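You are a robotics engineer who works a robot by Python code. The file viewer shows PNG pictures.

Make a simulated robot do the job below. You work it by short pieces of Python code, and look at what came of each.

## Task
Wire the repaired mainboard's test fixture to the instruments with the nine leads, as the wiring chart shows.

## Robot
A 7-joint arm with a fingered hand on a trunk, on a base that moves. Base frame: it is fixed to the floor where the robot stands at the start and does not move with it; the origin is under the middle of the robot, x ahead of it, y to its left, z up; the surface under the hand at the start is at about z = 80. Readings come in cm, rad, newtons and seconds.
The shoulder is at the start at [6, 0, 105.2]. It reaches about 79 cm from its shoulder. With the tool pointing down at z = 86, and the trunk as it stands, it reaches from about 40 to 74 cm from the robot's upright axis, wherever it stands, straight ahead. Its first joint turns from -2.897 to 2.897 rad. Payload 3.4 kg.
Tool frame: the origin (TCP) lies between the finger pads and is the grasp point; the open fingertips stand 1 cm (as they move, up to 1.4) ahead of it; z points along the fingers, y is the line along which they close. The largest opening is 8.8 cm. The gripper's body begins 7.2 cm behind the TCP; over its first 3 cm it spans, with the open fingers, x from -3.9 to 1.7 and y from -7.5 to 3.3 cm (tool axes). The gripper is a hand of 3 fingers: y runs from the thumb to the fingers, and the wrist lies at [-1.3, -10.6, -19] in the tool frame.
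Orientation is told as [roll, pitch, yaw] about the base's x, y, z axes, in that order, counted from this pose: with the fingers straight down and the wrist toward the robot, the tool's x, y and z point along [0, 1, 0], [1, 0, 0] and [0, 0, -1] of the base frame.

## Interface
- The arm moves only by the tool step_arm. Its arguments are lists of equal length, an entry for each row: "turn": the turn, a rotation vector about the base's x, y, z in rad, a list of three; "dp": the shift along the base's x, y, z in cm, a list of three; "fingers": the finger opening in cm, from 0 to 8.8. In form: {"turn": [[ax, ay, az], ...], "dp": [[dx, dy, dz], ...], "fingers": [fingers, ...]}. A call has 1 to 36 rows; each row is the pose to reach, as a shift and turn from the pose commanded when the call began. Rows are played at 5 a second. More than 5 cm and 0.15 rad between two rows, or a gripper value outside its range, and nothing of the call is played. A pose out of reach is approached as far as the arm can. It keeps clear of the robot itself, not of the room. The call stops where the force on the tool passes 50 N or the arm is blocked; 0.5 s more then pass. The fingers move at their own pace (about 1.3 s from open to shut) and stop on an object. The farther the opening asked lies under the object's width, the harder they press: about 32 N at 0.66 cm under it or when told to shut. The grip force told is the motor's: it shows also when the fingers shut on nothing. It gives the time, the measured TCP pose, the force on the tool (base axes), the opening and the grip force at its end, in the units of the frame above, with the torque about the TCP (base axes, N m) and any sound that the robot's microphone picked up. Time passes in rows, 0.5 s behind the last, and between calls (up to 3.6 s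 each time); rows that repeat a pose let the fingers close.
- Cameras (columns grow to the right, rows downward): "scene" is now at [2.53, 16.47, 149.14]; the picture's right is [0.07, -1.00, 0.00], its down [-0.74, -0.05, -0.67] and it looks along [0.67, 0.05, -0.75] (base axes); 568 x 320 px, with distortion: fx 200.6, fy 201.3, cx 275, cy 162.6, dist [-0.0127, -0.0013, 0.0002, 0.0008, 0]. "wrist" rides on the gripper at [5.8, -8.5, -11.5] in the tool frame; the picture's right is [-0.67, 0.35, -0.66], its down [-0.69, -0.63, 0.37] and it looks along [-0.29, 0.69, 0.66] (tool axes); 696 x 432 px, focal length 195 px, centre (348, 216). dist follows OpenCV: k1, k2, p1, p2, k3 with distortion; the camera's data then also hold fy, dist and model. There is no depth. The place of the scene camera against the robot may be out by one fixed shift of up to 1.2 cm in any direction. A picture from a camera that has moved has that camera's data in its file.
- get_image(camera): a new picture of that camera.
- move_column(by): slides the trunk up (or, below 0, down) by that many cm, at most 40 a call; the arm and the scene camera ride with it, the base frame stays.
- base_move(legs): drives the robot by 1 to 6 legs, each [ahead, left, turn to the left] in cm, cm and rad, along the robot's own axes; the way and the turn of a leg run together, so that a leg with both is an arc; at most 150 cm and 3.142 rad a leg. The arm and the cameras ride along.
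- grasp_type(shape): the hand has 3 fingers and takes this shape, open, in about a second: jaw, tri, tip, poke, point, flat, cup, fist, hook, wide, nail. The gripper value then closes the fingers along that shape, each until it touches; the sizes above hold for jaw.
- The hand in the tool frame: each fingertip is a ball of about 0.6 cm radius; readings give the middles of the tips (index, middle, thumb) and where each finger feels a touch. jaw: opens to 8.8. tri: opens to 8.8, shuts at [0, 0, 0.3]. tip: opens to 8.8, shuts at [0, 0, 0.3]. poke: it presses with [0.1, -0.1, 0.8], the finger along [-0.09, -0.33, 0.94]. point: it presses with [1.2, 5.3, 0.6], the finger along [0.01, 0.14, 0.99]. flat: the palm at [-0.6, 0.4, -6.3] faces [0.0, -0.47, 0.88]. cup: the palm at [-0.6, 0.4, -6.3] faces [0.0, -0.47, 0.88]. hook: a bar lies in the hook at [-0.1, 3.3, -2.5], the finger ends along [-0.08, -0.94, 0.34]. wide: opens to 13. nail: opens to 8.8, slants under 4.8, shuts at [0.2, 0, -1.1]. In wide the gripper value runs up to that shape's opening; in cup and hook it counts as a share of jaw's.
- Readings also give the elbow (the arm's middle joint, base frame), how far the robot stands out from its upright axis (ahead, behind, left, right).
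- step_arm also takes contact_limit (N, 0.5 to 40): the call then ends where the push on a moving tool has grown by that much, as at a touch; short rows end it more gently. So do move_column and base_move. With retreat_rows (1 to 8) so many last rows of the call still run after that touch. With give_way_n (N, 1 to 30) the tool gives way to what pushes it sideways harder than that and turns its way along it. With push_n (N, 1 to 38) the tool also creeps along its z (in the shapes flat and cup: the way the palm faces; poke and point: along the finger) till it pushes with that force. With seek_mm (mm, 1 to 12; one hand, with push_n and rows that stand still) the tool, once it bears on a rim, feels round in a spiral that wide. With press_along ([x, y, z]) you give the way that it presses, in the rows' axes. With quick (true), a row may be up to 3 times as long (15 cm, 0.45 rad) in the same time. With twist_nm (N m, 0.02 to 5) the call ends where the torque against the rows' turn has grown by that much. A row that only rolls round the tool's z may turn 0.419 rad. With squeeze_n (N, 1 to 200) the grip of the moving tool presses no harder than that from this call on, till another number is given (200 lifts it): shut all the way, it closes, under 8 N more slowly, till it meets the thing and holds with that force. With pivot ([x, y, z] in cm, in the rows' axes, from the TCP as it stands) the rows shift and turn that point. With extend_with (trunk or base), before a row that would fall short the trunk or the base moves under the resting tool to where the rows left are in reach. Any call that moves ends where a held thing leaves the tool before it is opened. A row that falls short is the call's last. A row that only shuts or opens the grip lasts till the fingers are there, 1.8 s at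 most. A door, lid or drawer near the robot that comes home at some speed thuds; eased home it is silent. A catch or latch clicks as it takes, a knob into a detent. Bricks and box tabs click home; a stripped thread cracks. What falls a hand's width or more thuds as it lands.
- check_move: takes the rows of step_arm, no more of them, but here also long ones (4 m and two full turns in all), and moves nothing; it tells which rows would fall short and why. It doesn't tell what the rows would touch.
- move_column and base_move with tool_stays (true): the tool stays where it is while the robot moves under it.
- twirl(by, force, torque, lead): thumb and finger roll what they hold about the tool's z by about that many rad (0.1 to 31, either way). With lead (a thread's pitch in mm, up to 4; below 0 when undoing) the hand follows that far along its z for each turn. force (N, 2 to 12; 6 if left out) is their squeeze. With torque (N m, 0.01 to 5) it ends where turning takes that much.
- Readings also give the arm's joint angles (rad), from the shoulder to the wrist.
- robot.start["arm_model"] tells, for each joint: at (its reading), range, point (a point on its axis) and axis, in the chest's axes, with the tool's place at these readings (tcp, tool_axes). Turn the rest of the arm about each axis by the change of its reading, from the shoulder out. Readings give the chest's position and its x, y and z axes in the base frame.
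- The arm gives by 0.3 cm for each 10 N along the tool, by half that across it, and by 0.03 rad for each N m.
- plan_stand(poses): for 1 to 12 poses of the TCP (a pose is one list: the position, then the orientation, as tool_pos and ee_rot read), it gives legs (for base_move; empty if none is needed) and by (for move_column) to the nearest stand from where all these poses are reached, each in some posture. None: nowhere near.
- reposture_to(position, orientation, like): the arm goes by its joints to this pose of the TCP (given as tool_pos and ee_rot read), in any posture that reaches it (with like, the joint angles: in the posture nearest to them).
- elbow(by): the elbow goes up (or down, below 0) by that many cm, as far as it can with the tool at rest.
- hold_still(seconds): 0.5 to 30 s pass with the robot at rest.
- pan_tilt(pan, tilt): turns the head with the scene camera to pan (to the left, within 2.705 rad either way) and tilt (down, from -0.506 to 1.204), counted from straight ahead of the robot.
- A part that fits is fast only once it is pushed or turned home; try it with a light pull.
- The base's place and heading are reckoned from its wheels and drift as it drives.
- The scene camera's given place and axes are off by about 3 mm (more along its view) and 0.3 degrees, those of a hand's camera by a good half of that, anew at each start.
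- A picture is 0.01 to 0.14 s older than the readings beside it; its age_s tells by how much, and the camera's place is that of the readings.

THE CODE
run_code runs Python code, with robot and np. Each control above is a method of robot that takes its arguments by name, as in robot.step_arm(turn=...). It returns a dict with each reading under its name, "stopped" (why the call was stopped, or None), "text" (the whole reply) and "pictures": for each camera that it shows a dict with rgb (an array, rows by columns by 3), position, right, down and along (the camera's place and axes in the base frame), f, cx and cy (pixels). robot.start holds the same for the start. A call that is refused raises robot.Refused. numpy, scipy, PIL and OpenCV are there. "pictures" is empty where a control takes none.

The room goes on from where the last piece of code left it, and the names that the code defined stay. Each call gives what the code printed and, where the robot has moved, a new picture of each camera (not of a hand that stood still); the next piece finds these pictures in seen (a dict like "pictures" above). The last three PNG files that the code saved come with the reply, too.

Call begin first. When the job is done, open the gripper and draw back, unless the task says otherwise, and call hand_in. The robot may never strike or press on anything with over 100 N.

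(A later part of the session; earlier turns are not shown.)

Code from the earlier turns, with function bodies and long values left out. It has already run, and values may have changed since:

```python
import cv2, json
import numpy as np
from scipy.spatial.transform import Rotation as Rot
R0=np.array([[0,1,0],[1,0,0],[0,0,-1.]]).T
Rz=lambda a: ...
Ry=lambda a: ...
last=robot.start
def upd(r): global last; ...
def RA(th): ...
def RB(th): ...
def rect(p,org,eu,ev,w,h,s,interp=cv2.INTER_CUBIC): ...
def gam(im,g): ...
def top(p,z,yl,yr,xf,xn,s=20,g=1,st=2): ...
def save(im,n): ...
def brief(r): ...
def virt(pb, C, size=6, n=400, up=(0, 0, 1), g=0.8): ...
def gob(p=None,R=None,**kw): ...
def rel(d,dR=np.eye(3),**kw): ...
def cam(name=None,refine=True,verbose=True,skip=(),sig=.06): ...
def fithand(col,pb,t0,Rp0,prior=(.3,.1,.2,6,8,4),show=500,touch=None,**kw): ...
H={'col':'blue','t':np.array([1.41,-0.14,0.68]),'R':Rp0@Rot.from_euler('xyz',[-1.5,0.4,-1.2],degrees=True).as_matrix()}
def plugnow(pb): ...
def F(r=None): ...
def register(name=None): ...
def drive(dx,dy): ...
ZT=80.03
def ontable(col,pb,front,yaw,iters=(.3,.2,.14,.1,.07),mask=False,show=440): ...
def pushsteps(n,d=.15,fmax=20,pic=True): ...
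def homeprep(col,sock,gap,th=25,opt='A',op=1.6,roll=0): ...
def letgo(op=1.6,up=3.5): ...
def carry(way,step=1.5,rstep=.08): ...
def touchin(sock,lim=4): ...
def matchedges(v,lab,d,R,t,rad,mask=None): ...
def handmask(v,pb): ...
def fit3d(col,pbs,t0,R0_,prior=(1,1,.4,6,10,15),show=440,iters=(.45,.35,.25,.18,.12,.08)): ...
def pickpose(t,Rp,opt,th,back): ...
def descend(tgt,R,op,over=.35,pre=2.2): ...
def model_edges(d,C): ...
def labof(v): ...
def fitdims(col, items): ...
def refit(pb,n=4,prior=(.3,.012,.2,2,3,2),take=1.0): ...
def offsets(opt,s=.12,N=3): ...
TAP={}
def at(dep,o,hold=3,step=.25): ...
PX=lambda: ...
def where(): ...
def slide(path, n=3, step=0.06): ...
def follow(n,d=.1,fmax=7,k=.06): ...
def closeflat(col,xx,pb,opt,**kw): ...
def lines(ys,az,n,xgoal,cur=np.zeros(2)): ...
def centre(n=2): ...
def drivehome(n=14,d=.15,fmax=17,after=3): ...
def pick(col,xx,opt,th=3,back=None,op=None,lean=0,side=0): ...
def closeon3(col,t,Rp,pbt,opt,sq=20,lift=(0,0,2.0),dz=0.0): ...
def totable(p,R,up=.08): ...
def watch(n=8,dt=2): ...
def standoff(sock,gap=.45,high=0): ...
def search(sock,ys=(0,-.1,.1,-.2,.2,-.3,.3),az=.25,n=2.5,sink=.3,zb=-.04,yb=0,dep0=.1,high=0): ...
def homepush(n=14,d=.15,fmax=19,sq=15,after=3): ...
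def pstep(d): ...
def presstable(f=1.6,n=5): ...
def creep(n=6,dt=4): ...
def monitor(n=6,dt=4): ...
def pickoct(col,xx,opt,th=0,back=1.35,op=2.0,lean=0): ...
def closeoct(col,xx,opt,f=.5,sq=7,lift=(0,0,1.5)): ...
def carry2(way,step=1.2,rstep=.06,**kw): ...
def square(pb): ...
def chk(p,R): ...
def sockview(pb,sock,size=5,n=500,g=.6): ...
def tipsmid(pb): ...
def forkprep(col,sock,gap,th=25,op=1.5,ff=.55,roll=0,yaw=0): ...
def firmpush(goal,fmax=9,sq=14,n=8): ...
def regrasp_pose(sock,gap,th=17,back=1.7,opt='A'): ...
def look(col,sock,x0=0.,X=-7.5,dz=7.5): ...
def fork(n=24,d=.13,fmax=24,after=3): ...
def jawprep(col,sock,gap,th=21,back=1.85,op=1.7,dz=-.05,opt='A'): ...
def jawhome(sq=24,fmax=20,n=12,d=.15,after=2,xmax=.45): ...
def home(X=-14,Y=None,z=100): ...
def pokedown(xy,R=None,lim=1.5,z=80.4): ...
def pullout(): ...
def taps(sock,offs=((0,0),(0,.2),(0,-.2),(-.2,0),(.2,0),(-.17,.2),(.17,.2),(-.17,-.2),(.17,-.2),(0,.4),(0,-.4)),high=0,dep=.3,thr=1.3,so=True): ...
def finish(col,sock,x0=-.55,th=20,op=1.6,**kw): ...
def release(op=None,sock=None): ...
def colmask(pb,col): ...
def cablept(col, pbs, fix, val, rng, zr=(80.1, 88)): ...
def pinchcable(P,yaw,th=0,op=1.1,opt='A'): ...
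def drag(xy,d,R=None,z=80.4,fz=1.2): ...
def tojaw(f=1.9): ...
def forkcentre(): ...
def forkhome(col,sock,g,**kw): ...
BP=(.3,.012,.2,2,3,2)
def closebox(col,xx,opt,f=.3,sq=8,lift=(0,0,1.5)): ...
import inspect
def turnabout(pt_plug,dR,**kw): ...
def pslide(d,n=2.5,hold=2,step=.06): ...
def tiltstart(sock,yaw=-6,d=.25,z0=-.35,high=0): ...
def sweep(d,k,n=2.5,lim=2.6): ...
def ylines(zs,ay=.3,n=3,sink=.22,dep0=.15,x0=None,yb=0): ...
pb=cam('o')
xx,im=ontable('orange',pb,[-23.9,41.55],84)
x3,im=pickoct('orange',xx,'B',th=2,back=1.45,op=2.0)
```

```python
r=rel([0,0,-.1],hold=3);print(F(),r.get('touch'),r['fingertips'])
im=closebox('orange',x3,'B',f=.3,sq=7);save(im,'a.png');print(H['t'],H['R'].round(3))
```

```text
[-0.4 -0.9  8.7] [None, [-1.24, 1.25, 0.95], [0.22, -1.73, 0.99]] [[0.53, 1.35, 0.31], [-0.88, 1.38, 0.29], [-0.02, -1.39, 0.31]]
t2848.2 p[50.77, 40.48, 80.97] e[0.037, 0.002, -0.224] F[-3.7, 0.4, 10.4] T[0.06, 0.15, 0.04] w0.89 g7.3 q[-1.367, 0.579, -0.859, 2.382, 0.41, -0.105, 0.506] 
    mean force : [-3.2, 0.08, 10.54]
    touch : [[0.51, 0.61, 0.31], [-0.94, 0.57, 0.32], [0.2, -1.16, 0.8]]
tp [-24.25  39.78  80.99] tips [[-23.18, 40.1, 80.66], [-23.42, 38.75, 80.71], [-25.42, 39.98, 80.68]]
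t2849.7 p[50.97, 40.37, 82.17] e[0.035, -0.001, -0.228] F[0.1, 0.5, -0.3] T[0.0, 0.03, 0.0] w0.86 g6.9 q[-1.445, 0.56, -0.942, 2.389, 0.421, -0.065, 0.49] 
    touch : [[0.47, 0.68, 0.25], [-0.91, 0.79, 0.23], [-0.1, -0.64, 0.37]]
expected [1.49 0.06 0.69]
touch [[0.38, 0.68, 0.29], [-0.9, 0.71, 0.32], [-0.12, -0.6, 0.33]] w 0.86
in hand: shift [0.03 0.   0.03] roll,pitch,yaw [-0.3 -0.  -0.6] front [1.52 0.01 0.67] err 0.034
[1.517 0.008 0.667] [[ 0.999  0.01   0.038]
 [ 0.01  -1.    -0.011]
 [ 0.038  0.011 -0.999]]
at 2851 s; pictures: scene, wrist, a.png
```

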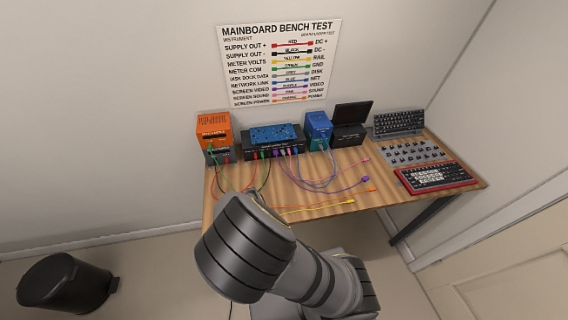

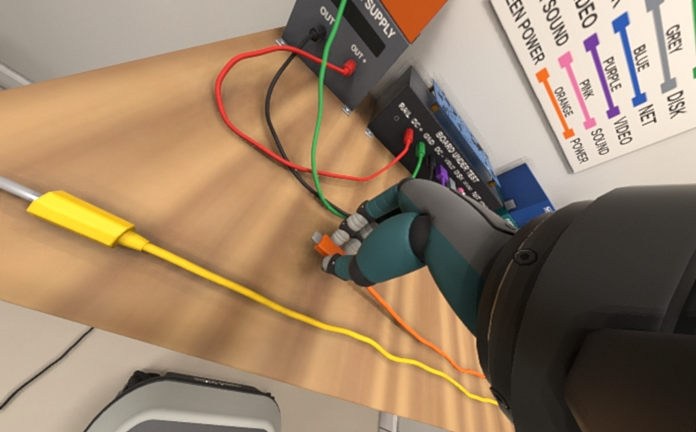

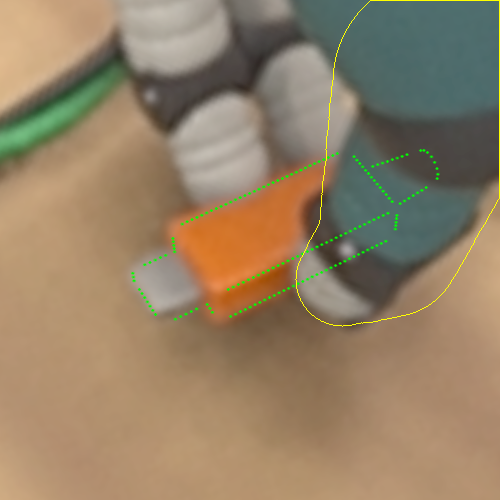

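```python
def monitor2(n=4,dt=3,prior=BP):
    ims=[]
    for i in range(n):
        r=upd(robot.hold_still(seconds=dt));print(r['t'],r['gripper_width'],r['gripper_force'],r.get('touch'),end=' ')
        if not r.get('touch') or any(t is None for t in r['touch']):print();break
        pb=cam(refine=False);t,Rp,im=fithand(H['col'],pb,H['t'].copy(),H['R'],prior=prior);H['t']=t;H['R']=Rp;ims.append(cv2.resize(im,(330,330)))
    if ims:save(np.hstack(ims),'a.png')
monitor2(3,4)
```

```text
2855.2 0.87 7.0 [[0.44, 0.56, 0.34], [-0.97, 0.59, 0.31], [-0.05, -0.72, 0.29]] in hand: shift [-0.09  0.   -0.1 ] roll,pitch,yaw [-0.8  1.6  0.3] front [1.43 0.01 0.76] err 0.037
2859.2 0.83 6.6 [[0.48, 0.58, 0.22], [-1.0, 0.58, 0.26], [-0.14, -0.7, 0.27]] in hand: shift [ 0.03  0.   -0.04] roll,pitch,yaw [-0.6  0.9  0. ] front [1.45 0.01 0.81] err 0.037
2863.2 0.96 6.5 [[0.4, 0.55, 0.25], [-0.98, 0.61, 0.27], [-0.09, -0.68, 0.32]] in hand: shift [-0.02  0.   -0.05] roll,pitch,yaw [-0.6  0.9  0.3] front [1.43 0.01 0.85] err 0.041
at 2863 s; pictures: scene, wrist, a.png
```

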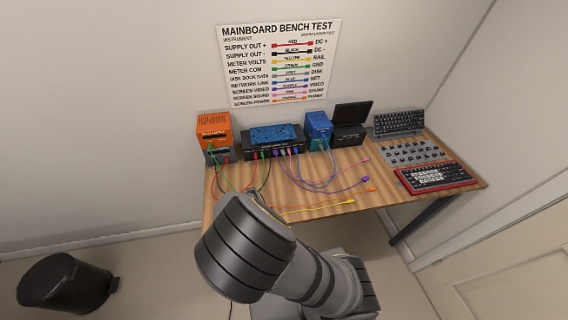

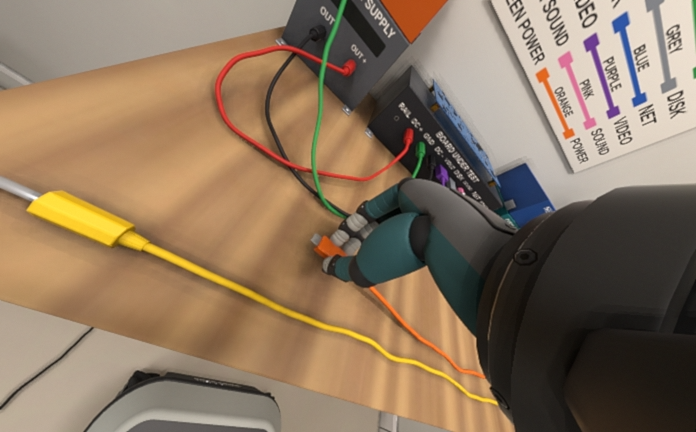

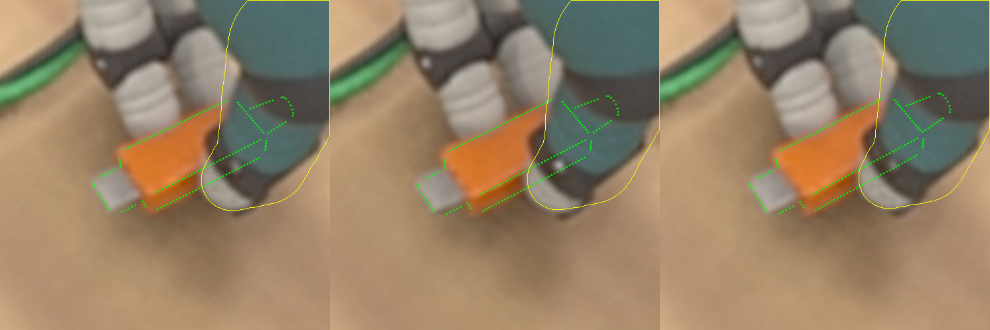

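```python
ims=[]
for i in range(3):
    ims.append(cv2.resize(refit(None,6,prior=(.3,.012,.3,2,4,2)),(400,400)));print(H['t'].round(2),Rot.from_matrix(np.diag([1,-1,-1])@H['R']).as_euler('xyz',degrees=True).round(1),last['fingertips'])
save(np.hstack(ims),'a.png')
```

```text
touch [[0.4, 0.59, 0.32], [-0.89, 0.58, 0.3], [-0.12, -0.7, 0.31]] w 0.76
in hand: shift [ 0.08 -0.    0.21] roll,pitch,yaw [-0.4 -0.5 -0.5] front [ 1.53 -0.1   0.66] err 0.04
[ 1.53 -0.1   0.66] [-3.   5.1 -0.6] [[0.37, 1.04, 0.3], [-0.85, 1.0, 0.31], [-0.1, -1.12, 0.31]]
touch [[0.41, 0.6, 0.29], [-0.92, 0.57, 0.33], [-0.13, -0.7, 0.32]] w 0.96
in hand: shift [-0.    0.    0.02] roll,pitch,yaw [ 0.2 -0.5 -0.5] front [ 1.53 -0.08  0.64] err 0.038
[ 1.53 -0.08  0.64] [-2.9  4.5 -1.1] [[0.37, 1.04, 0.3], [-0.86, 1.08, 0.26], [-0.1, -1.14, 0.2]]
touch [[0.38, 0.6, 0.32], [-0.92, 0.62, 0.28], [-0.09, -0.7, 0.28]] w 0.96
in hand: shift [-0.01  0.   -0.04] roll,pitch,yaw [-0.   0.4 -0.3] front [ 1.51 -0.05  0.68] err 0.036
[ 1.51 -0.05  0.68] [-3.   4.9 -1.5] [[0.37, 1.04, 0.3], [-0.86, 1.08, 0.26], [-0.1, -1.14, 0.2]]
at 2872 s; pictures: scene, wrist, a.png
```

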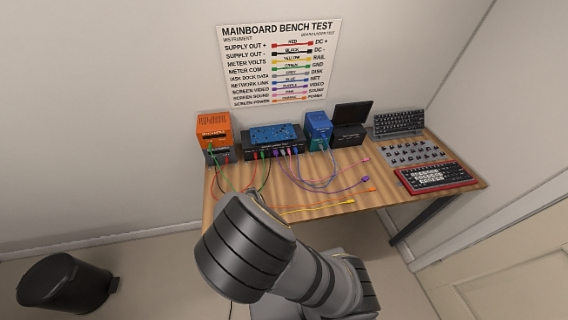

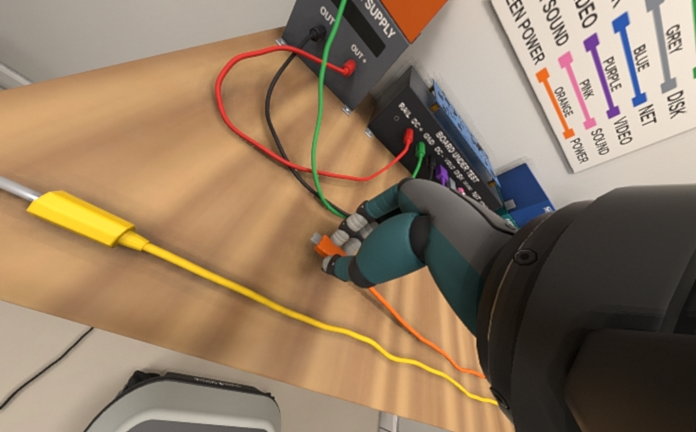

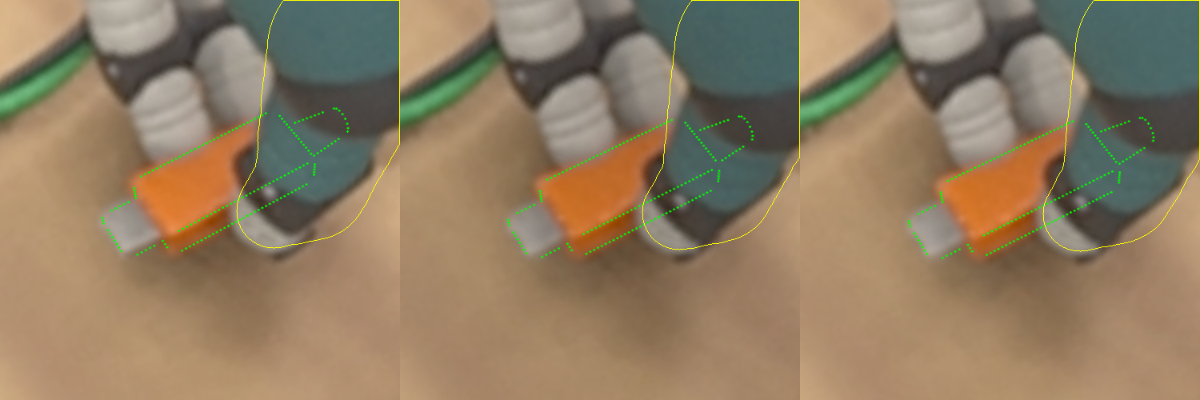

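```python
H['R']=np.diag([1.,-1,-1])@Ry(2.5);H['R0']=H['R'].copy();print(H['R'].round(3))
ok=carry2([(-22.5,40,85.5,78),(-19,36,87.5,68),(-14.5,27,88.5,48),(-12,19,88,25)],contact_limit=4);print(ok)
```

```text
[[ 0.999  0.     0.044]
 [ 0.    -1.     0.   ]
 [ 0.044  0.    -0.999]]
(-22.5, 40, 85.5, 78) F [ 0.3 -0.2  0.2] w 0.96 6.8 q [-1.609, 0.511, -1.192, 2.375, 0.403, 0.075, 0.469]
(-19, 36, 87.5, 68) F [0.1 1.  0.6] w 0.96 7.5 q [-1.529, 0.571, -1.271, 2.286, 0.419, 0.197, 0.508]
(-14.5, 27, 88.5, 48) F [ 0.9 -0.5 -0.8] w 0.96 7.2 q [-1.25, 0.71, -1.267, 2.129, 0.476, 0.358, 0.609]
(-12, 19, 88, 25) F [-0.1 -0.   0. ] w 0.96 6.8 q [-1.016, 0.939, -1.274, 1.937, 0.541, 0.578, 0.843]
True
at 2886 s; pictures: scene, wrist
```

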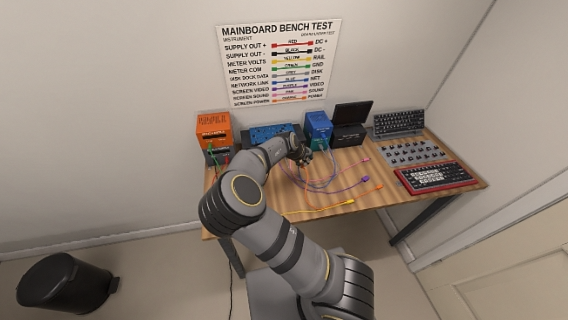

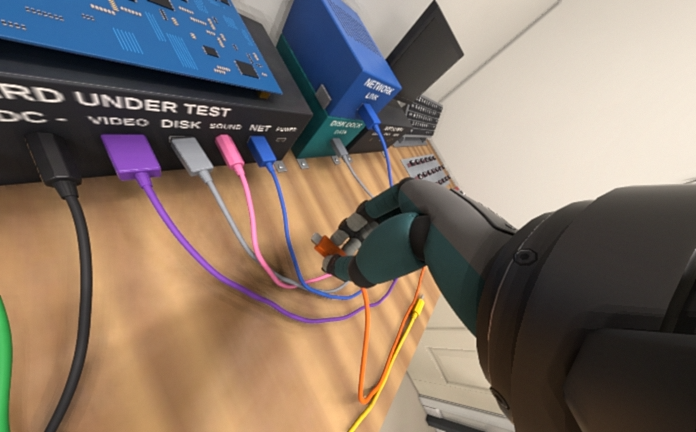

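```python
ok=carry2([(-11,16,87,10),(-11,14.4,86,0)],contact_limit=4);print(ok)
def fresh(prior=(.3,.012,.3,2,4,2),n=6):
    H['R']=H['R0'].copy();im=refit(None,n,prior=prior);print(H['t'].round(2),Rot.from_matrix(H['R0'].T@H['R']).as_euler('xyz',degrees=True).round(1),last['fingertips']);return im
save(fresh(),'a.png')
pb=cam('v');print(plugnow(pb))
save(gam(rect(pb,(0,14.4+2,84.55+1.5),(0,-1,0),(0,0,-1),4,3,150),.6),'c.png')
```

```text
(-11, 16, 87, 10) F [ 0.4 -0.4  0.2] w 0.96 7.3 q [-0.901, 1.091, -1.281, 1.782, 0.567, 0.764, 1.059]
(-11, 14.4, 86, 0) F [-1.2  0.1  0.3] w 0.96 6.7 q [-0.831, 1.175, -1.279, 1.691, 0.581, 0.881, 1.208]
True
touch [[0.5, 0.61, 0.3], [-0.91, 0.63, 0.3], [-0.09, -0.7, 0.26]] w 0.96
in hand: shift [ 0.04 -0.    0.1 ] roll,pitch,yaw [ 0.6 -0.9 -0.6] front [ 1.56 -0.08  0.59] err 0.022
[ 1.56 -0.08  0.59] [ 0.6 -0.9 -0.6] [[0.5, 0.94, 0.29], [-0.86, 1.08, 0.26], [-0.1, -1.14, 0.2]]
cam fix [-0.06  -0.071  0.035] ['POWER'] rms 0.02
(array([-11.129,  14.445,  86.168]), array([ 0.687, -0.985, -0.477]))
at 2892 s; pictures: scene, wrist, a.png, c.png
```

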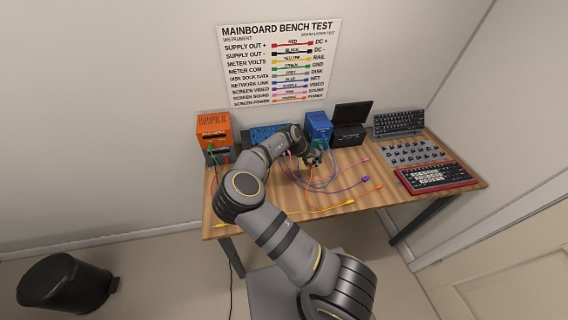

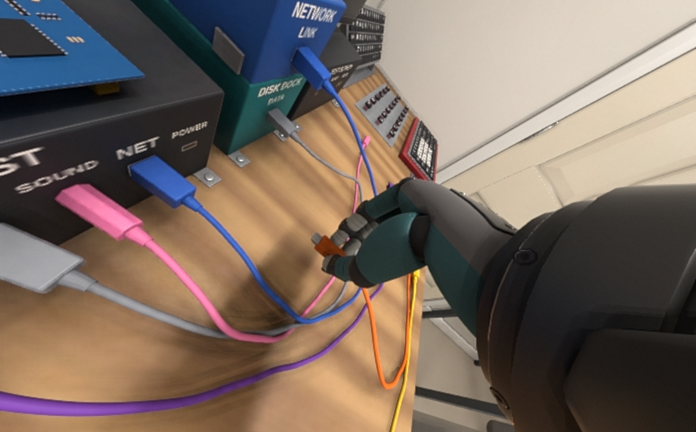

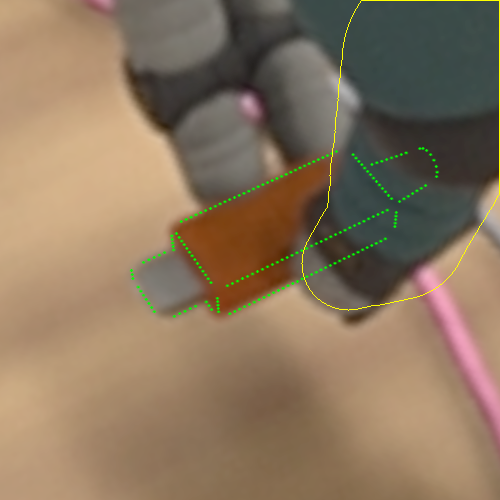

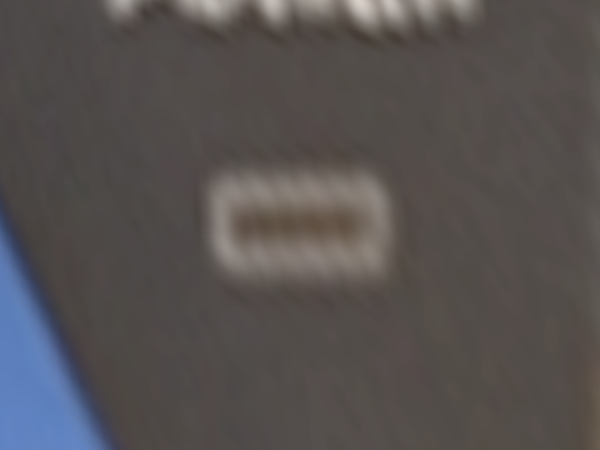

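```python
if standoff('POWER',gap=.5):
    f=at(-.05,np.zeros(2));print('free',where().round(2),f)
    f=at(.15,np.array([-.3,0]));print('first',where().round(2),f)
    print(ylines([0,.07,-.07,.14,-.14],n=2.3,x0=-.55,sink=.2,dep0=.15))
```

```text
cam fix [ 0.012 -0.122  0.093] ['POWER'] rms 0.02
move [ 9.93 -0.06 -1.65]
standoff (array([-1.321, 14.513, 84.535]), array([-0.102,  0.129, -0.083])) F [-0.1 -0.1  0.1] [[0.52, 0.56, 0.24], [-0.87, 0.55, 0.27], [-0.1, -0.72, 0.31]]
free [-0.81 14.56 84.58] [-0.25 -0.25  0.05]
first [-0.55 14.34 84.55] [-2.45  0.25 -0.35]
0 [-0.67 14.49 84.36] [-1.3 -1.1  0.6] 0.96 
0.07 [-0.67 14.51 84.39] [-2.1  0.3 -0.2] 0.91 
-0.07 [-0.53 14.49 84.43] [-1.6  0.3  0.4] 0.65 
0.14 [-0.55 14.51 84.69] [-3.2 -0.5  0. ] 0.89 
-0.14 [-0.55 14.27 84.31] [-2.1  0.3  0.1] 0.97 
False
at 2934 s; pictures: scene, wrist
```

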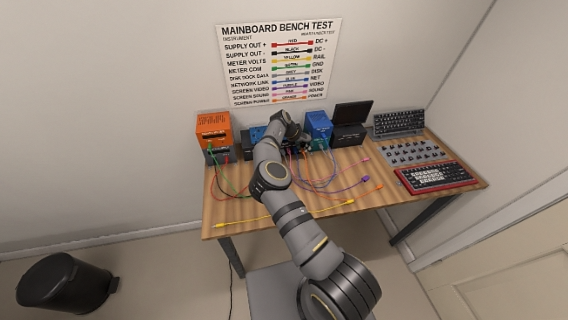

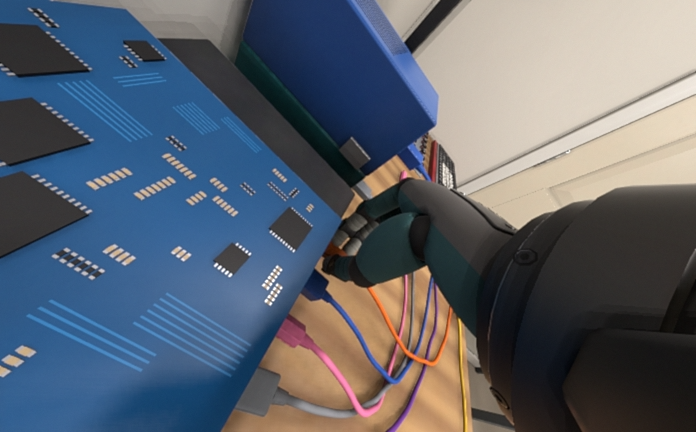

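```python
r=rel([-1.2,0,0],step=.4,hold=1);print(F())
print(carry2([(-9.5,14.4,85.3,0)],contact_limit=4))
save(fresh(),'a.png')
pb=cam('v');print(plugnow(pb))
```

```text
[ 0.3 -0.1  1.1]
(-9.5, 14.4, 85.3, 0) F [ 0.  -0.2 -0.8] w 0.68 7.3 q [-0.766, 1.178, -1.225, 1.599, 0.52, 0.897, 1.251]
True
touch [[0.47, 0.6, 0.29], [-0.91, 0.61, 0.31], [-0.08, -0.7, 0.29]] w 0.68
in hand: shift [-0.1  -0.   -0.05] roll,pitch,yaw [ 0.3 -0.6 -0.3] front [ 1.46 -0.09  0.63] err 0.026
[ 1.46 -0.09  0.63] [ 0.3 -0.6 -0.3] [[0.49, 0.98, 0.32], [-0.8, 1.04, 0.28], [-0.12, -1.03, 0.29]]
(array([-9.692, 14.516, 85.339]), array([-0.238,  0.282,  0.284]))
at 2942 s; pictures: scene, wrist, a.png
```

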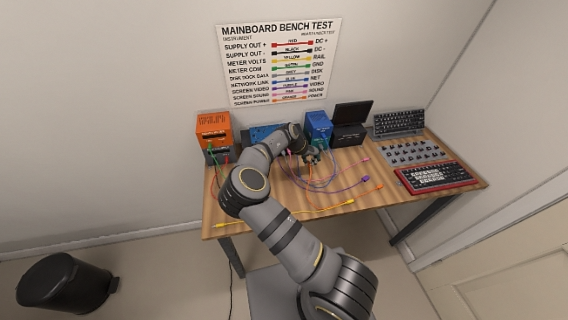

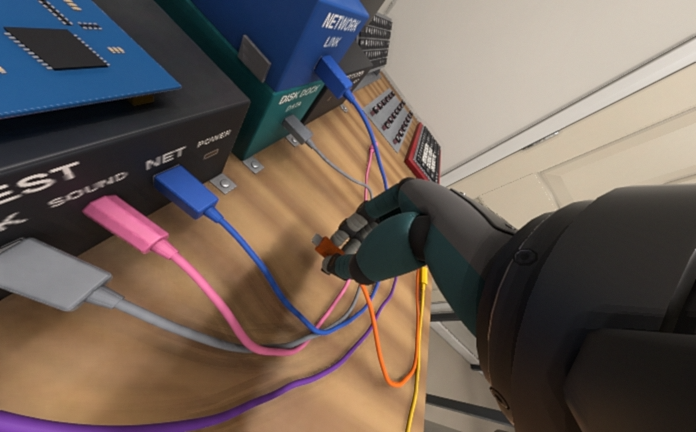

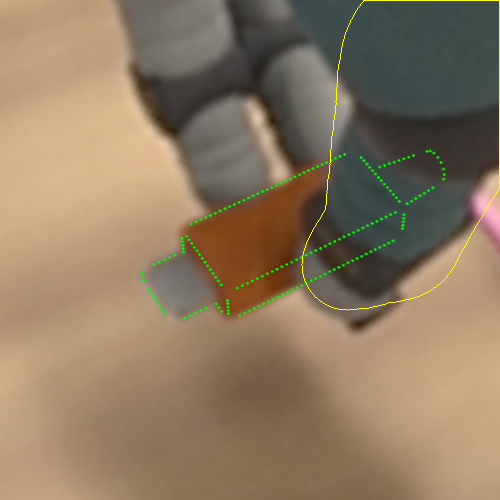

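```python
def touchdepth(o=(0,0),d0=-.1,n=2.6):
    d=d0
    for i in range(10):
        f=at(d,np.array(o,float),hold=3,step=.15)
        if f[0]<-n+.7:break
        d+=.1 if f[0]<-.9 else .15
    print('depth',round(d,2),f.round(1),where().round(2));return d,f
def plines(zs,dep,ys=(-.3,-.1,.1,.3),pre=2.6):
    ys=list(ys)
    for j,z in enumerate(zs):
        yy=ys if j%2==0 else ys[::-1]
        at(dep-.35,np.array([yy[0],z]),hold=0,step=.3);log=[]
        for i,y in enumerate(yy):
            f=at(dep,np.array([y,z]),hold=2,step=.2 if i==0 else .07);log.append(f.round(1).tolist())
            if f[0]>-pre*.4 or abs(f[1])>-f[0]*.5+1.0:
                f=at(dep+.15,np.array([y+np.clip(.07*f[1],-.15,.15),z]),hold=3,step=.1);log.append(('deeper',f.round(1).tolist()))
                if f[0]>-pre*.8:print(z,y,log);TAP['o']=(y,z);return True
        print(z,log,last['gripper_width'])
        at(dep-.35,np.array([yy[-1],z]),hold=0,step=.3)
    return False
carry2([(-11,14.4,86,0)])
if standoff('POWER',gap=.5):
    dep,f=touchdepth((-.3,0))
    print(plines([0,.06,-.06,.12,-.12,.18,-.18],dep,pre=-f[0]))
```

```text
(-11, 14.4, 86, 0) F [ 0.2 -0.3 -0.4] w 0.68 6.9 q [-0.808, 1.145, -1.244, 1.669, 0.51, 0.876, 1.236]
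cam fix [ 0.053 -0.125  0.087] ['POWER'] rms 0.02
move [ 9.79 -0.04 -1.43]
standoff (array([-1.236, 14.408, 84.517]), array([ 0.07 , -0.243, -0.109])) F [0.3 0.3 0. ] [[0.46, 0.6, 0.26], [-0.88, 0.67, 0.29], [-0.11, -0.61, 0.34]]
depth 0.15 [-2.8  0.1  0.2] [-0.74 14.19 84.54]
0 [[-1.5, -0.6, -0.0], [-3.6, -0.4, 0.9], [-2.8, -0.8, 0.2], [-2.0, -1.8, 0.1]] 0.82
0.06 [[-1.0, -0.4, -0.0], ('deeper', [-3.0, -0.6, -0.2]), [-1.5, -0.0, -0.4], [-1.0, 0.4, -1.1], ('deeper', [-3.8, 1.2, 0.2]), [-1.3, 1.0, -0.8]] 0.89
-0.06 [[-0.4, -0.6, -0.2], ('deeper', [-3.6, 0.2, 0.3]), [-2.0, -0.6, 0.2], [-3.6, -1.3, 0.6], [-1.8, -1.8, 0.0]] 0.85
0.12 [[0.1, 0.1, 0.2], ('deeper', [-2.8, -0.2, 0.2]), [-1.8, 0.1, -0.4], [-2.8, 0.5, 0.1], [-3.2, 0.5, 0.2]] 0.81
-0.12 [[-0.6, -0.2, -0.5], ('deeper', [-4.0, 0.8, 0.4]), [-1.8, -0.8, -0.1], [-1.4, -1.3, 0.6], [-1.5, -1.8, 0.6], ('deeper', [-4.0, -1.3, 0.8])] 0.73
0.18 [[-1.3, 0.4, -0.1], [-0.2, 0.1, -0.4], ('deeper', [-2.8, 0.6, 0.0]), [-3.0, 0.6, 0.0], [-0.4, 1.2, -1.3], ('deeper', [-2.8, 0.2, -0.6])] 0.89
-0.18 [[-0.4, 0.2, 0.0], ('deeper', [-4.4, 0.2, 0.2]), [-1.8, -0.4, 0.3], [-1.2, -0.6, -0.2], [-1.4, -0.2, -0.5]] 0.87
False
at 3004 s; pictures: scene, wrist
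```

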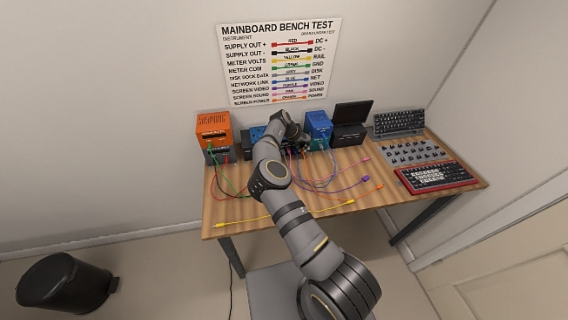

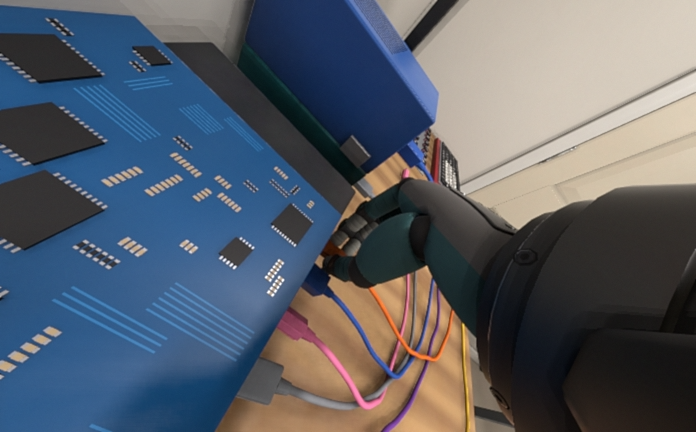

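```python
at(dep-.35,np.array([-.3,-.06]),hold=0);f=at(dep+.15,np.array([-.3,-.06]));print(f,where().round(2))
for y in(-.1,.1,.3,-.1):
    f=at(dep+.15,np.array([y,-.06]),hold=4,step=.07);print(y,f,where().round(2))
for y,z in((-.1,.2),(-.1,-.32),(-.1,-.06),(-.4,-.06),(-.1,-.06)):
    f=at(dep+.15,np.array([y,z]),hold=4,step=.1);print(y,z,f,where().round(2))
```

```text
[-3.75 -0.35 -0.1 ] [-0.48 14.17 84.6 ]
-0.1 [-4.35 -0.75  1.  ] [-0.57 14.17 84.5 ]
0.1 [-3.85 -1.25  0.6 ] [-0.46 14.41 84.56]
0.3 [-3.75 -2.05  0.4 ] [-0.53 14.79 84.57]
-0.1 [-1.25 -0.15  0.2 ] [-0.41 14.38 84.47]
-0.1 0.2 [-1.15 -0.15 -1.4 ] [-0.42 14.36 84.75]
-0.1 -0.32 [-1.65 -0.95  0.8 ] [-0.57 14.36 84.26]
-0.1 -0.06 [-3.05 -0.25  0.2 ] [-0.57 14.35 84.48]
-0.4 -0.06 [-1.45  1.85 -0.5 ] [-0.43 14.   84.51]
-0.1 -0.06 [-2.15  0.15  0.1 ] [-0.51 14.26 84.51]
at 3022 s; pictures: scene, wrist
```

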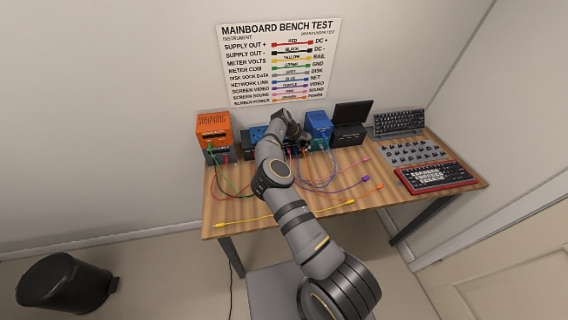

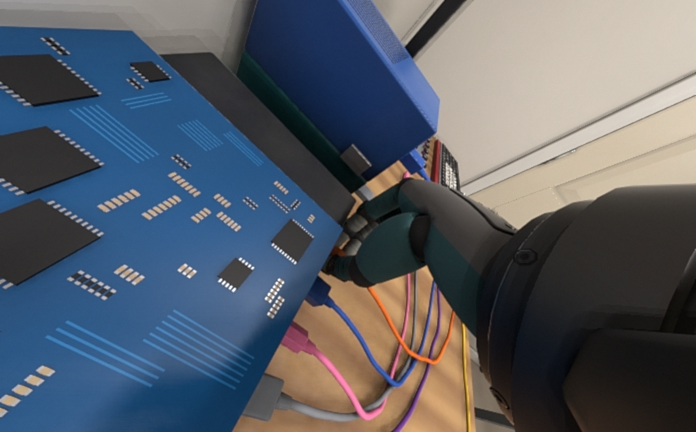

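```python
sn=jawhome(sq=17,fmax=15,n=9,d=.15,after=1,xmax=.6);print(sn)
```

```text
0 [-0.37 14.24 84.6 ] [-2.2  1.8  0.5] [0.01, 0.0, 0.0] 0.76 16.7 
1 [-0.3  14.23 84.59] [-3.3  1.   0.6] [0.0, 0.01, 0.03] 0.75 16.5 
2 [-0.19 14.25 84.64] [-6.8  1.4  0.1] [0.01, 0.06, 0.0] 0.75 17.1 
3 [-0.22 14.23 84.56] [-8.   0.5 -0.3] [0.01, 0.03, 0.01] 0.76 17.3 
4 [-0.05 14.26 84.58] [-10.    0.8   0.5] [0.0, 0.03, 0.02] 0.76 17.1 
5 [ 0.15 14.14 84.54] [-10.5   0.4   1.4] [-0.01, 0.03, 0.05] 0.8 17.0 
6 [ 0.19 14.15 84.58] [-11.2   1.3   1.8] [0.0, 0.04, 0.02] 0.84 16.9 
7 [ 0.43 14.26 84.57] [-13.2   1.2   0.8] [0.01, 0.02, 0.03] 0.84 17.1 snap
8 [ 0.47 14.34 84.62] [-13.4   2.3   0.8] [0.04, 0.01, 0.01] 0.84 16.8 
eased [-3.6  1.2  0.1] [ 0.222 14.316 84.528]
True
at 3029 s; pictures: scene, wrist
```

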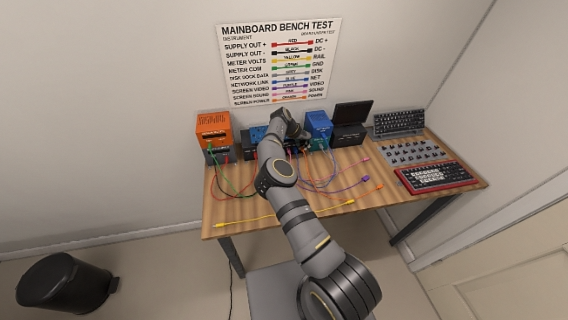

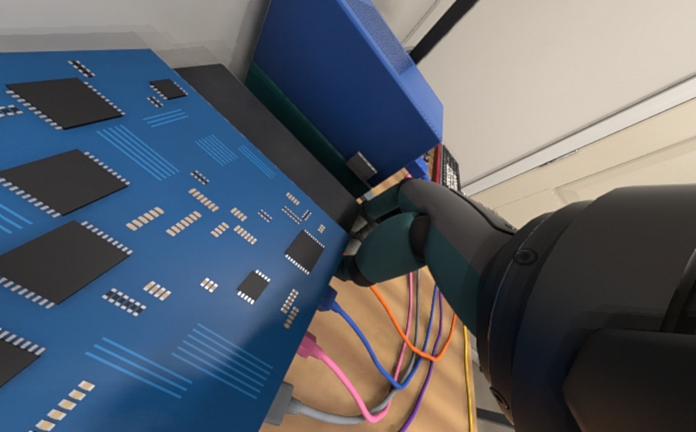

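```python
rel([0,.1,.05],hold=1);release(1.6,'POWER')
rel([-2,0,5],step=2)
g,im=look('orange','POWER',-.2,X=-9,dz=10);save(im,'a.png')
```

```text
relaxed [-2.3 -0.  -0.1]
open [-0.7 -0.  -0.2] None
t3040.7 p[63.64, 7.11, 94.55] e[-0.527, -0.138, -0.067] F[-0.9, -0.1, 0.7] T[-0.02, 0.03, 0.0] w1.75 g0.0 q[-0.408, 0.45, -0.803, 1.974, -0.169, -0.047, -0.106] 
    mean force : [0.42, -0.15, -0.17]
orange POWER gap -0.23 off [-0.03  0.03] turn [ 1.3 -2.3  1.7] err 0.058
at 3041 s; pictures: scene, wrist, a.png
```

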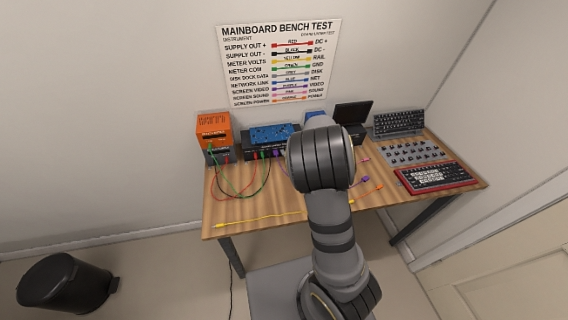

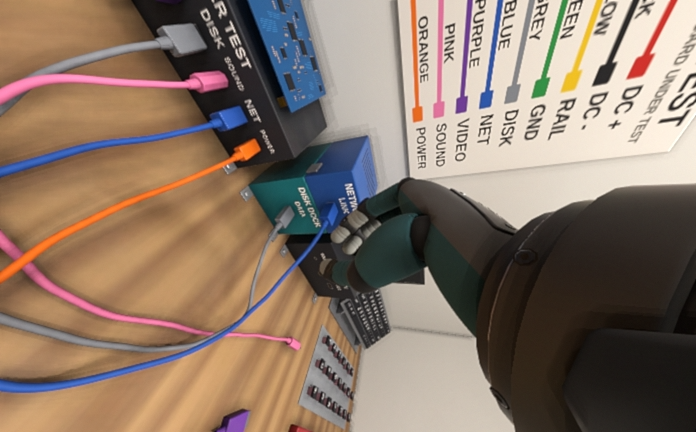

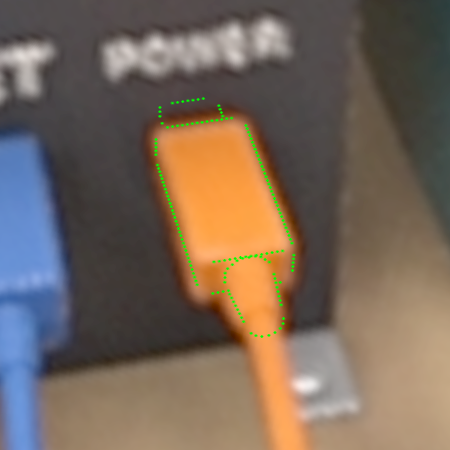

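```python
home(X=-16,Y=22,z=104)
drive(0,-22);drive(0,-22)
print(chk([-12,-16,92],R0))
```

```text
t3045.6 p[57.8, 22.28, 103.9] e[0.0, -0.002, -0.064] F[-0.4, 0.1, -0.1] T[0.0, 0.02, 0.01] w1.75 g0.0 q[0.236, -0.082, 0.056, 2.025, 0.154, 0.559, -0.23] 
base [9.68, 5.14, -0.016] None [52.2, 25.4, 27.2, 27.3]
base [9.57, -16.86, -0.012] None [52.2, 25.4, 27.1, 27.3]
every row is in reach
fingertips at the last pose, as now bent (base frame): [[60.7, -15.5, 91.8], [60.6, -16.9, 91.8], [57.8, -15.8, 91.9]]
at 3049 s; pictures: scene, wrist
```

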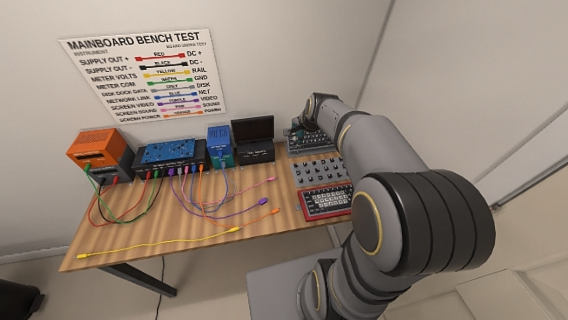

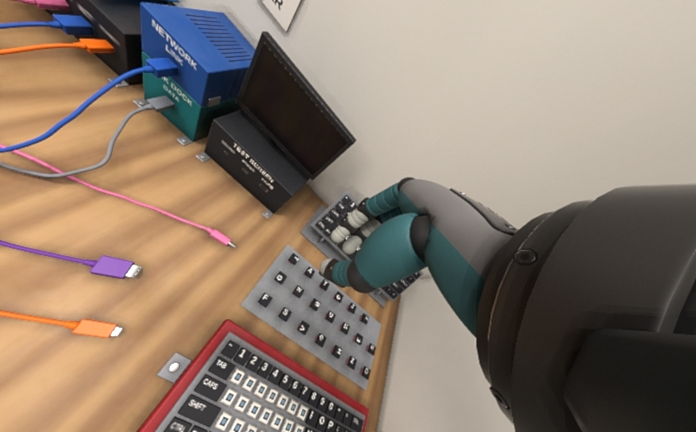

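```python
gob([-9,-15,90],R0,hold=3);pb=register('r');pb=register('r')
save(gam(rect(pb,(0,-1,88.5),(0,-1,0),(0,0,-1),16,7,60),.6),'b.png')
gob([-16,-16,96],R0,hold=3);pb=cam('o');save(top(pb,ZT+.3,14,-26,2,-34,s=24,g=.8,st=2),'a.png')
```

```text
cam fix [0.072 0.309 0.025] ['sSOUND', 'sPOWER', 'sVIDEO'] rms 0.02
rot [ 0.024  0.002 -0.057]
BN [72.157 -1.096  0.   ] -3.8546951015933346
cam fix [ 0.008 -0.007  0.018] ['sSOUND', 'sPOWER', 'sVIDEO'] rms 0.02
rot [ 0.02   0.001 -0.033]
BN [72.153 -1.097  0.   ] -3.8780157414370517
cam fix [0.031 0.04  0.035] ['sSOUND'] rms 0.03
at 3053 s; pictures: scene, wrist, b.png, a.png
```

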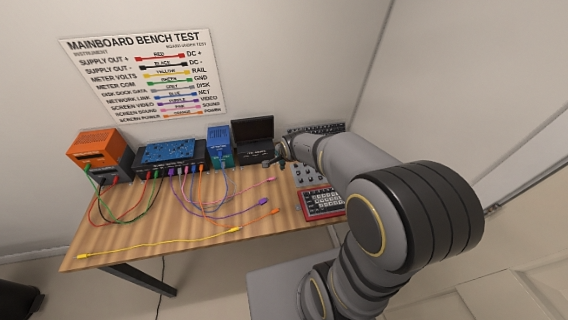

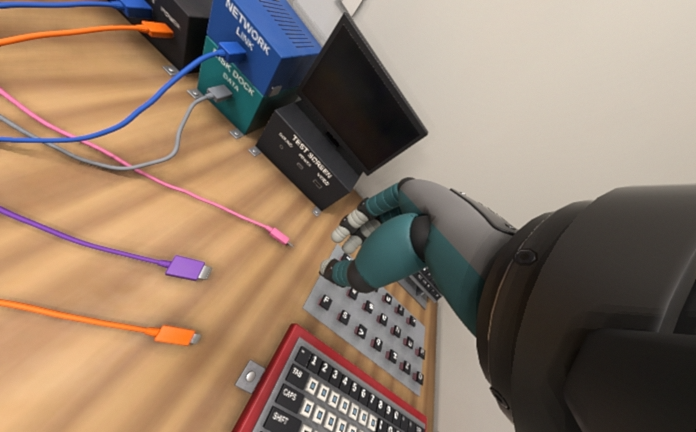

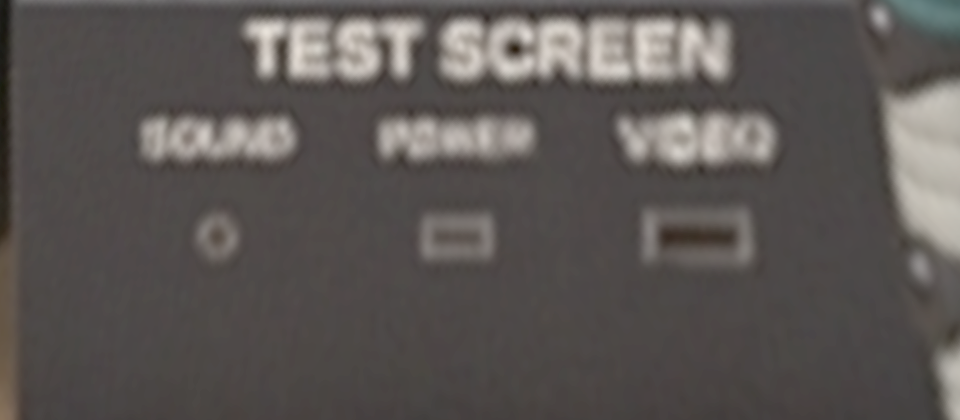

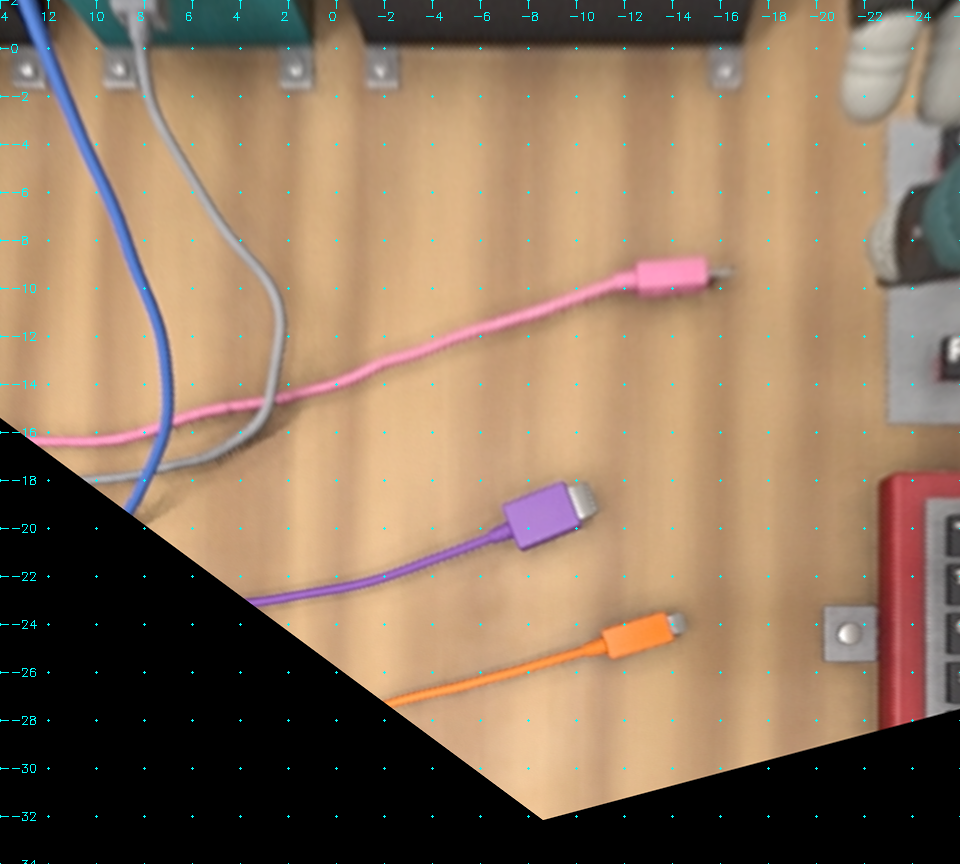

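```python
xx,im0=ontable('pink',pb,[-9.3,-15.3],-87)
brief(gob([-10,-13.5,87],Rz(xx[3])@RA(2),hold=3));pb=cam('o');xx,im0=ontable('pink',pb,xx,xx[3]);save(im0,'b.png')
x3,im=pickoct('pink',xx,'A',th=2,back=1.75,op=1.9);save(im,'a.png')
```

```text
pink on table [ -9.24 -15.33  80.03 -85.49] err 0.026
t3054.1 p[61.42, -13.94, 87.06] e[-0.037, -0.001, 0.006] F[0.4, -0.1, -0.6] T[0.02, -0.01, -0.01] w1.75 g0.1 q[-0.208, 0.379, -0.145, 2.073, -0.391, 0.052, 0.445] 
    mean force : [0.91, -0.22, -0.2]
cam fix [-0.012  0.012  0.114] ['sSOUND', 'sPOWER', 'sVIDEO'] rms 0.07
pink on table [ -9.29 -15.37  80.03 -85.14] err 0.052
t3055.1 p[62.0, -14.09, 85.91] e[-0.038, -0.001, 0.016] F[-0.5, -0.5, 0.7] T[-0.01, -0.03, 0.01] w1.95 g0.0 q[-0.192, 0.429, -0.134, 2.046, -0.391, 0.028, 0.436] 
cam fix [ 0.014 -0.018  0.039] ['sSOUND', 'sPOWER', 'sVIDEO'] rms 0.05
STOPPED: stopped in row 12: the force on the tool changed by as much as was asked; the commanded pose now lies on the row's line, as far along as the tool got []
t3061.5 p[61.92, -14.06, 81.02] e[-0.038, -0.001, 0.016] F[0.1, 0.6, 1.8] T[0.02, -0.06, 0.02] w2.04 g0.0 q[-0.297, 0.579, -0.244, 2.042, -0.34, -0.117, 0.447] STOP: stopped in row 12: the force on the tool changed by as much as was asked; the commanded pose now lies on the row's line, as far along as the tool got
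    touch : [[0.79, 1.59, 0.97], None, None]
    stopped in row 12 : the force on the tool changed by as much as was asked; the commanded pose now lies on the row's line, as far along as the tool got
cam fix [0.009 0.081 0.006] ['sSOUND', 'sPOWER', 'sVIDEO'] rms 0.03
tool [ -9.503 -13.543  80.986] aim [ -9.438 -13.62   81.13 ]
pink on table [ -9.49 -15.34  80.03 -84.92] err 0.052
pressed [-0.7  0.2  5.2] 1.39 [[0.83, 1.1, 0.82], None, [0.37, -1.43, 0.95]] tp [ -9.46 -13.56  80.99] tips [[-8.34, -13.0, 80.69], [-8.03, -14.3, 80.69], [-10.76, -13.7, 80.77]]
pink on table [ -9.18 -15.24  80.03 -80.08] err 0.039
plug in tool [-1.68  0.13  0.42]
at 3066 s; pictures: scene, wrist, b.png, a.png
```

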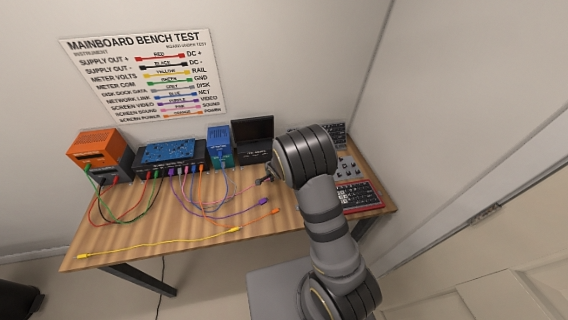

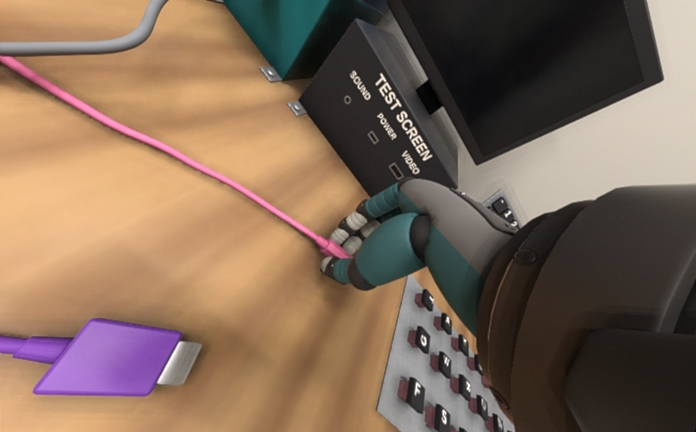

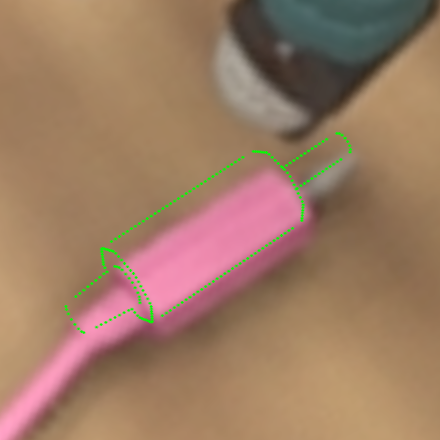

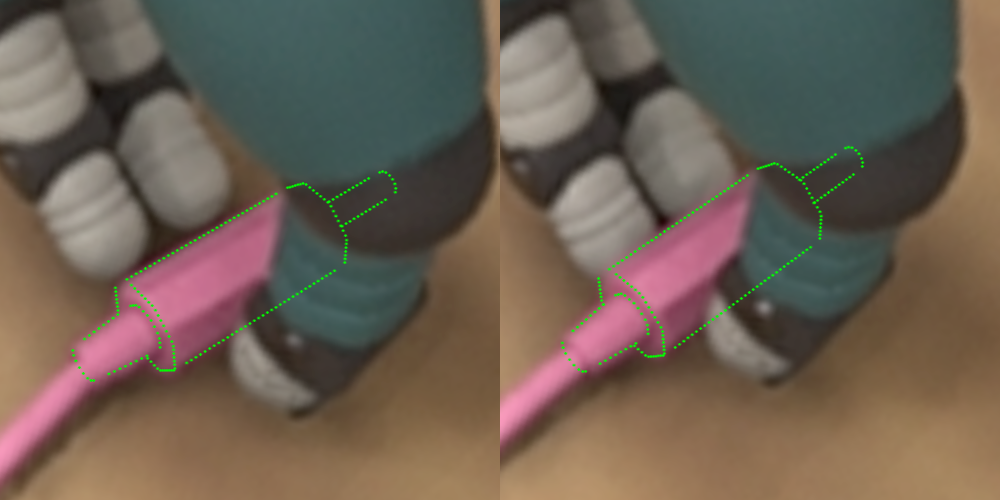

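```python
x3[3]=-84.5;x3[0]=-9.33
im=closeoct('pink',x3,'A',f=.3);H['roll']=0;H['R0']=H['R'].copy();save(im,'a.png');print(H['t'],H['R'].round(3))
```

```text
t3068.3 p[61.95, -14.01, 81.0] e[-0.034, -0.005, 0.018] F[1.5, 1.9, 4.7] T[0.02, -0.04, 0.03] w1.17 g6.6 q[-0.293, 0.583, -0.243, 2.039, -0.342, -0.12, 0.447] 
    mean force : [1.05, 0.43, 4.95]
    touch : [[0.56, 0.71, 0.59], [-0.84, 0.73, 0.29], [0.11, -0.84, 0.25]]
tp [ -9.41 -13.53  80.98] tips [[-8.48, -12.98, 80.71], [-8.11, -14.4, 80.7], [-10.56, -13.62, 80.82]]
t3069.9 p[61.88, -13.93, 82.22] e[-0.039, 0.0, 0.013] F[-0.5, 0.2, 0.5] T[0.01, 0.02, -0.03] w1.12 g6.9 q[-0.276, 0.539, -0.223, 2.046, -0.354, -0.082, 0.443] 
    touch : [[0.43, 0.61, 0.27], [-0.98, 0.68, 0.29], [-0.01, -0.62, 0.18]]
expected [-1.7  -0.07  0.41]
touch [[0.4, 0.59, 0.3], [-1.02, 0.7, 0.3], [-0.02, -0.71, 0.21]] w 1.12
in hand: shift [-0.02  0.    0.12] roll,pitch,yaw [ 0.  -1.9  0.6] front [-1.68 -0.05  0.28] err 0.018
[-1.684 -0.051  0.283] [[-1.     0.022 -0.003]
 [ 0.022  1.     0.004]
 [ 0.004  0.004 -1.   ]]
at 3071 s; pictures: scene, wrist, a.png
```

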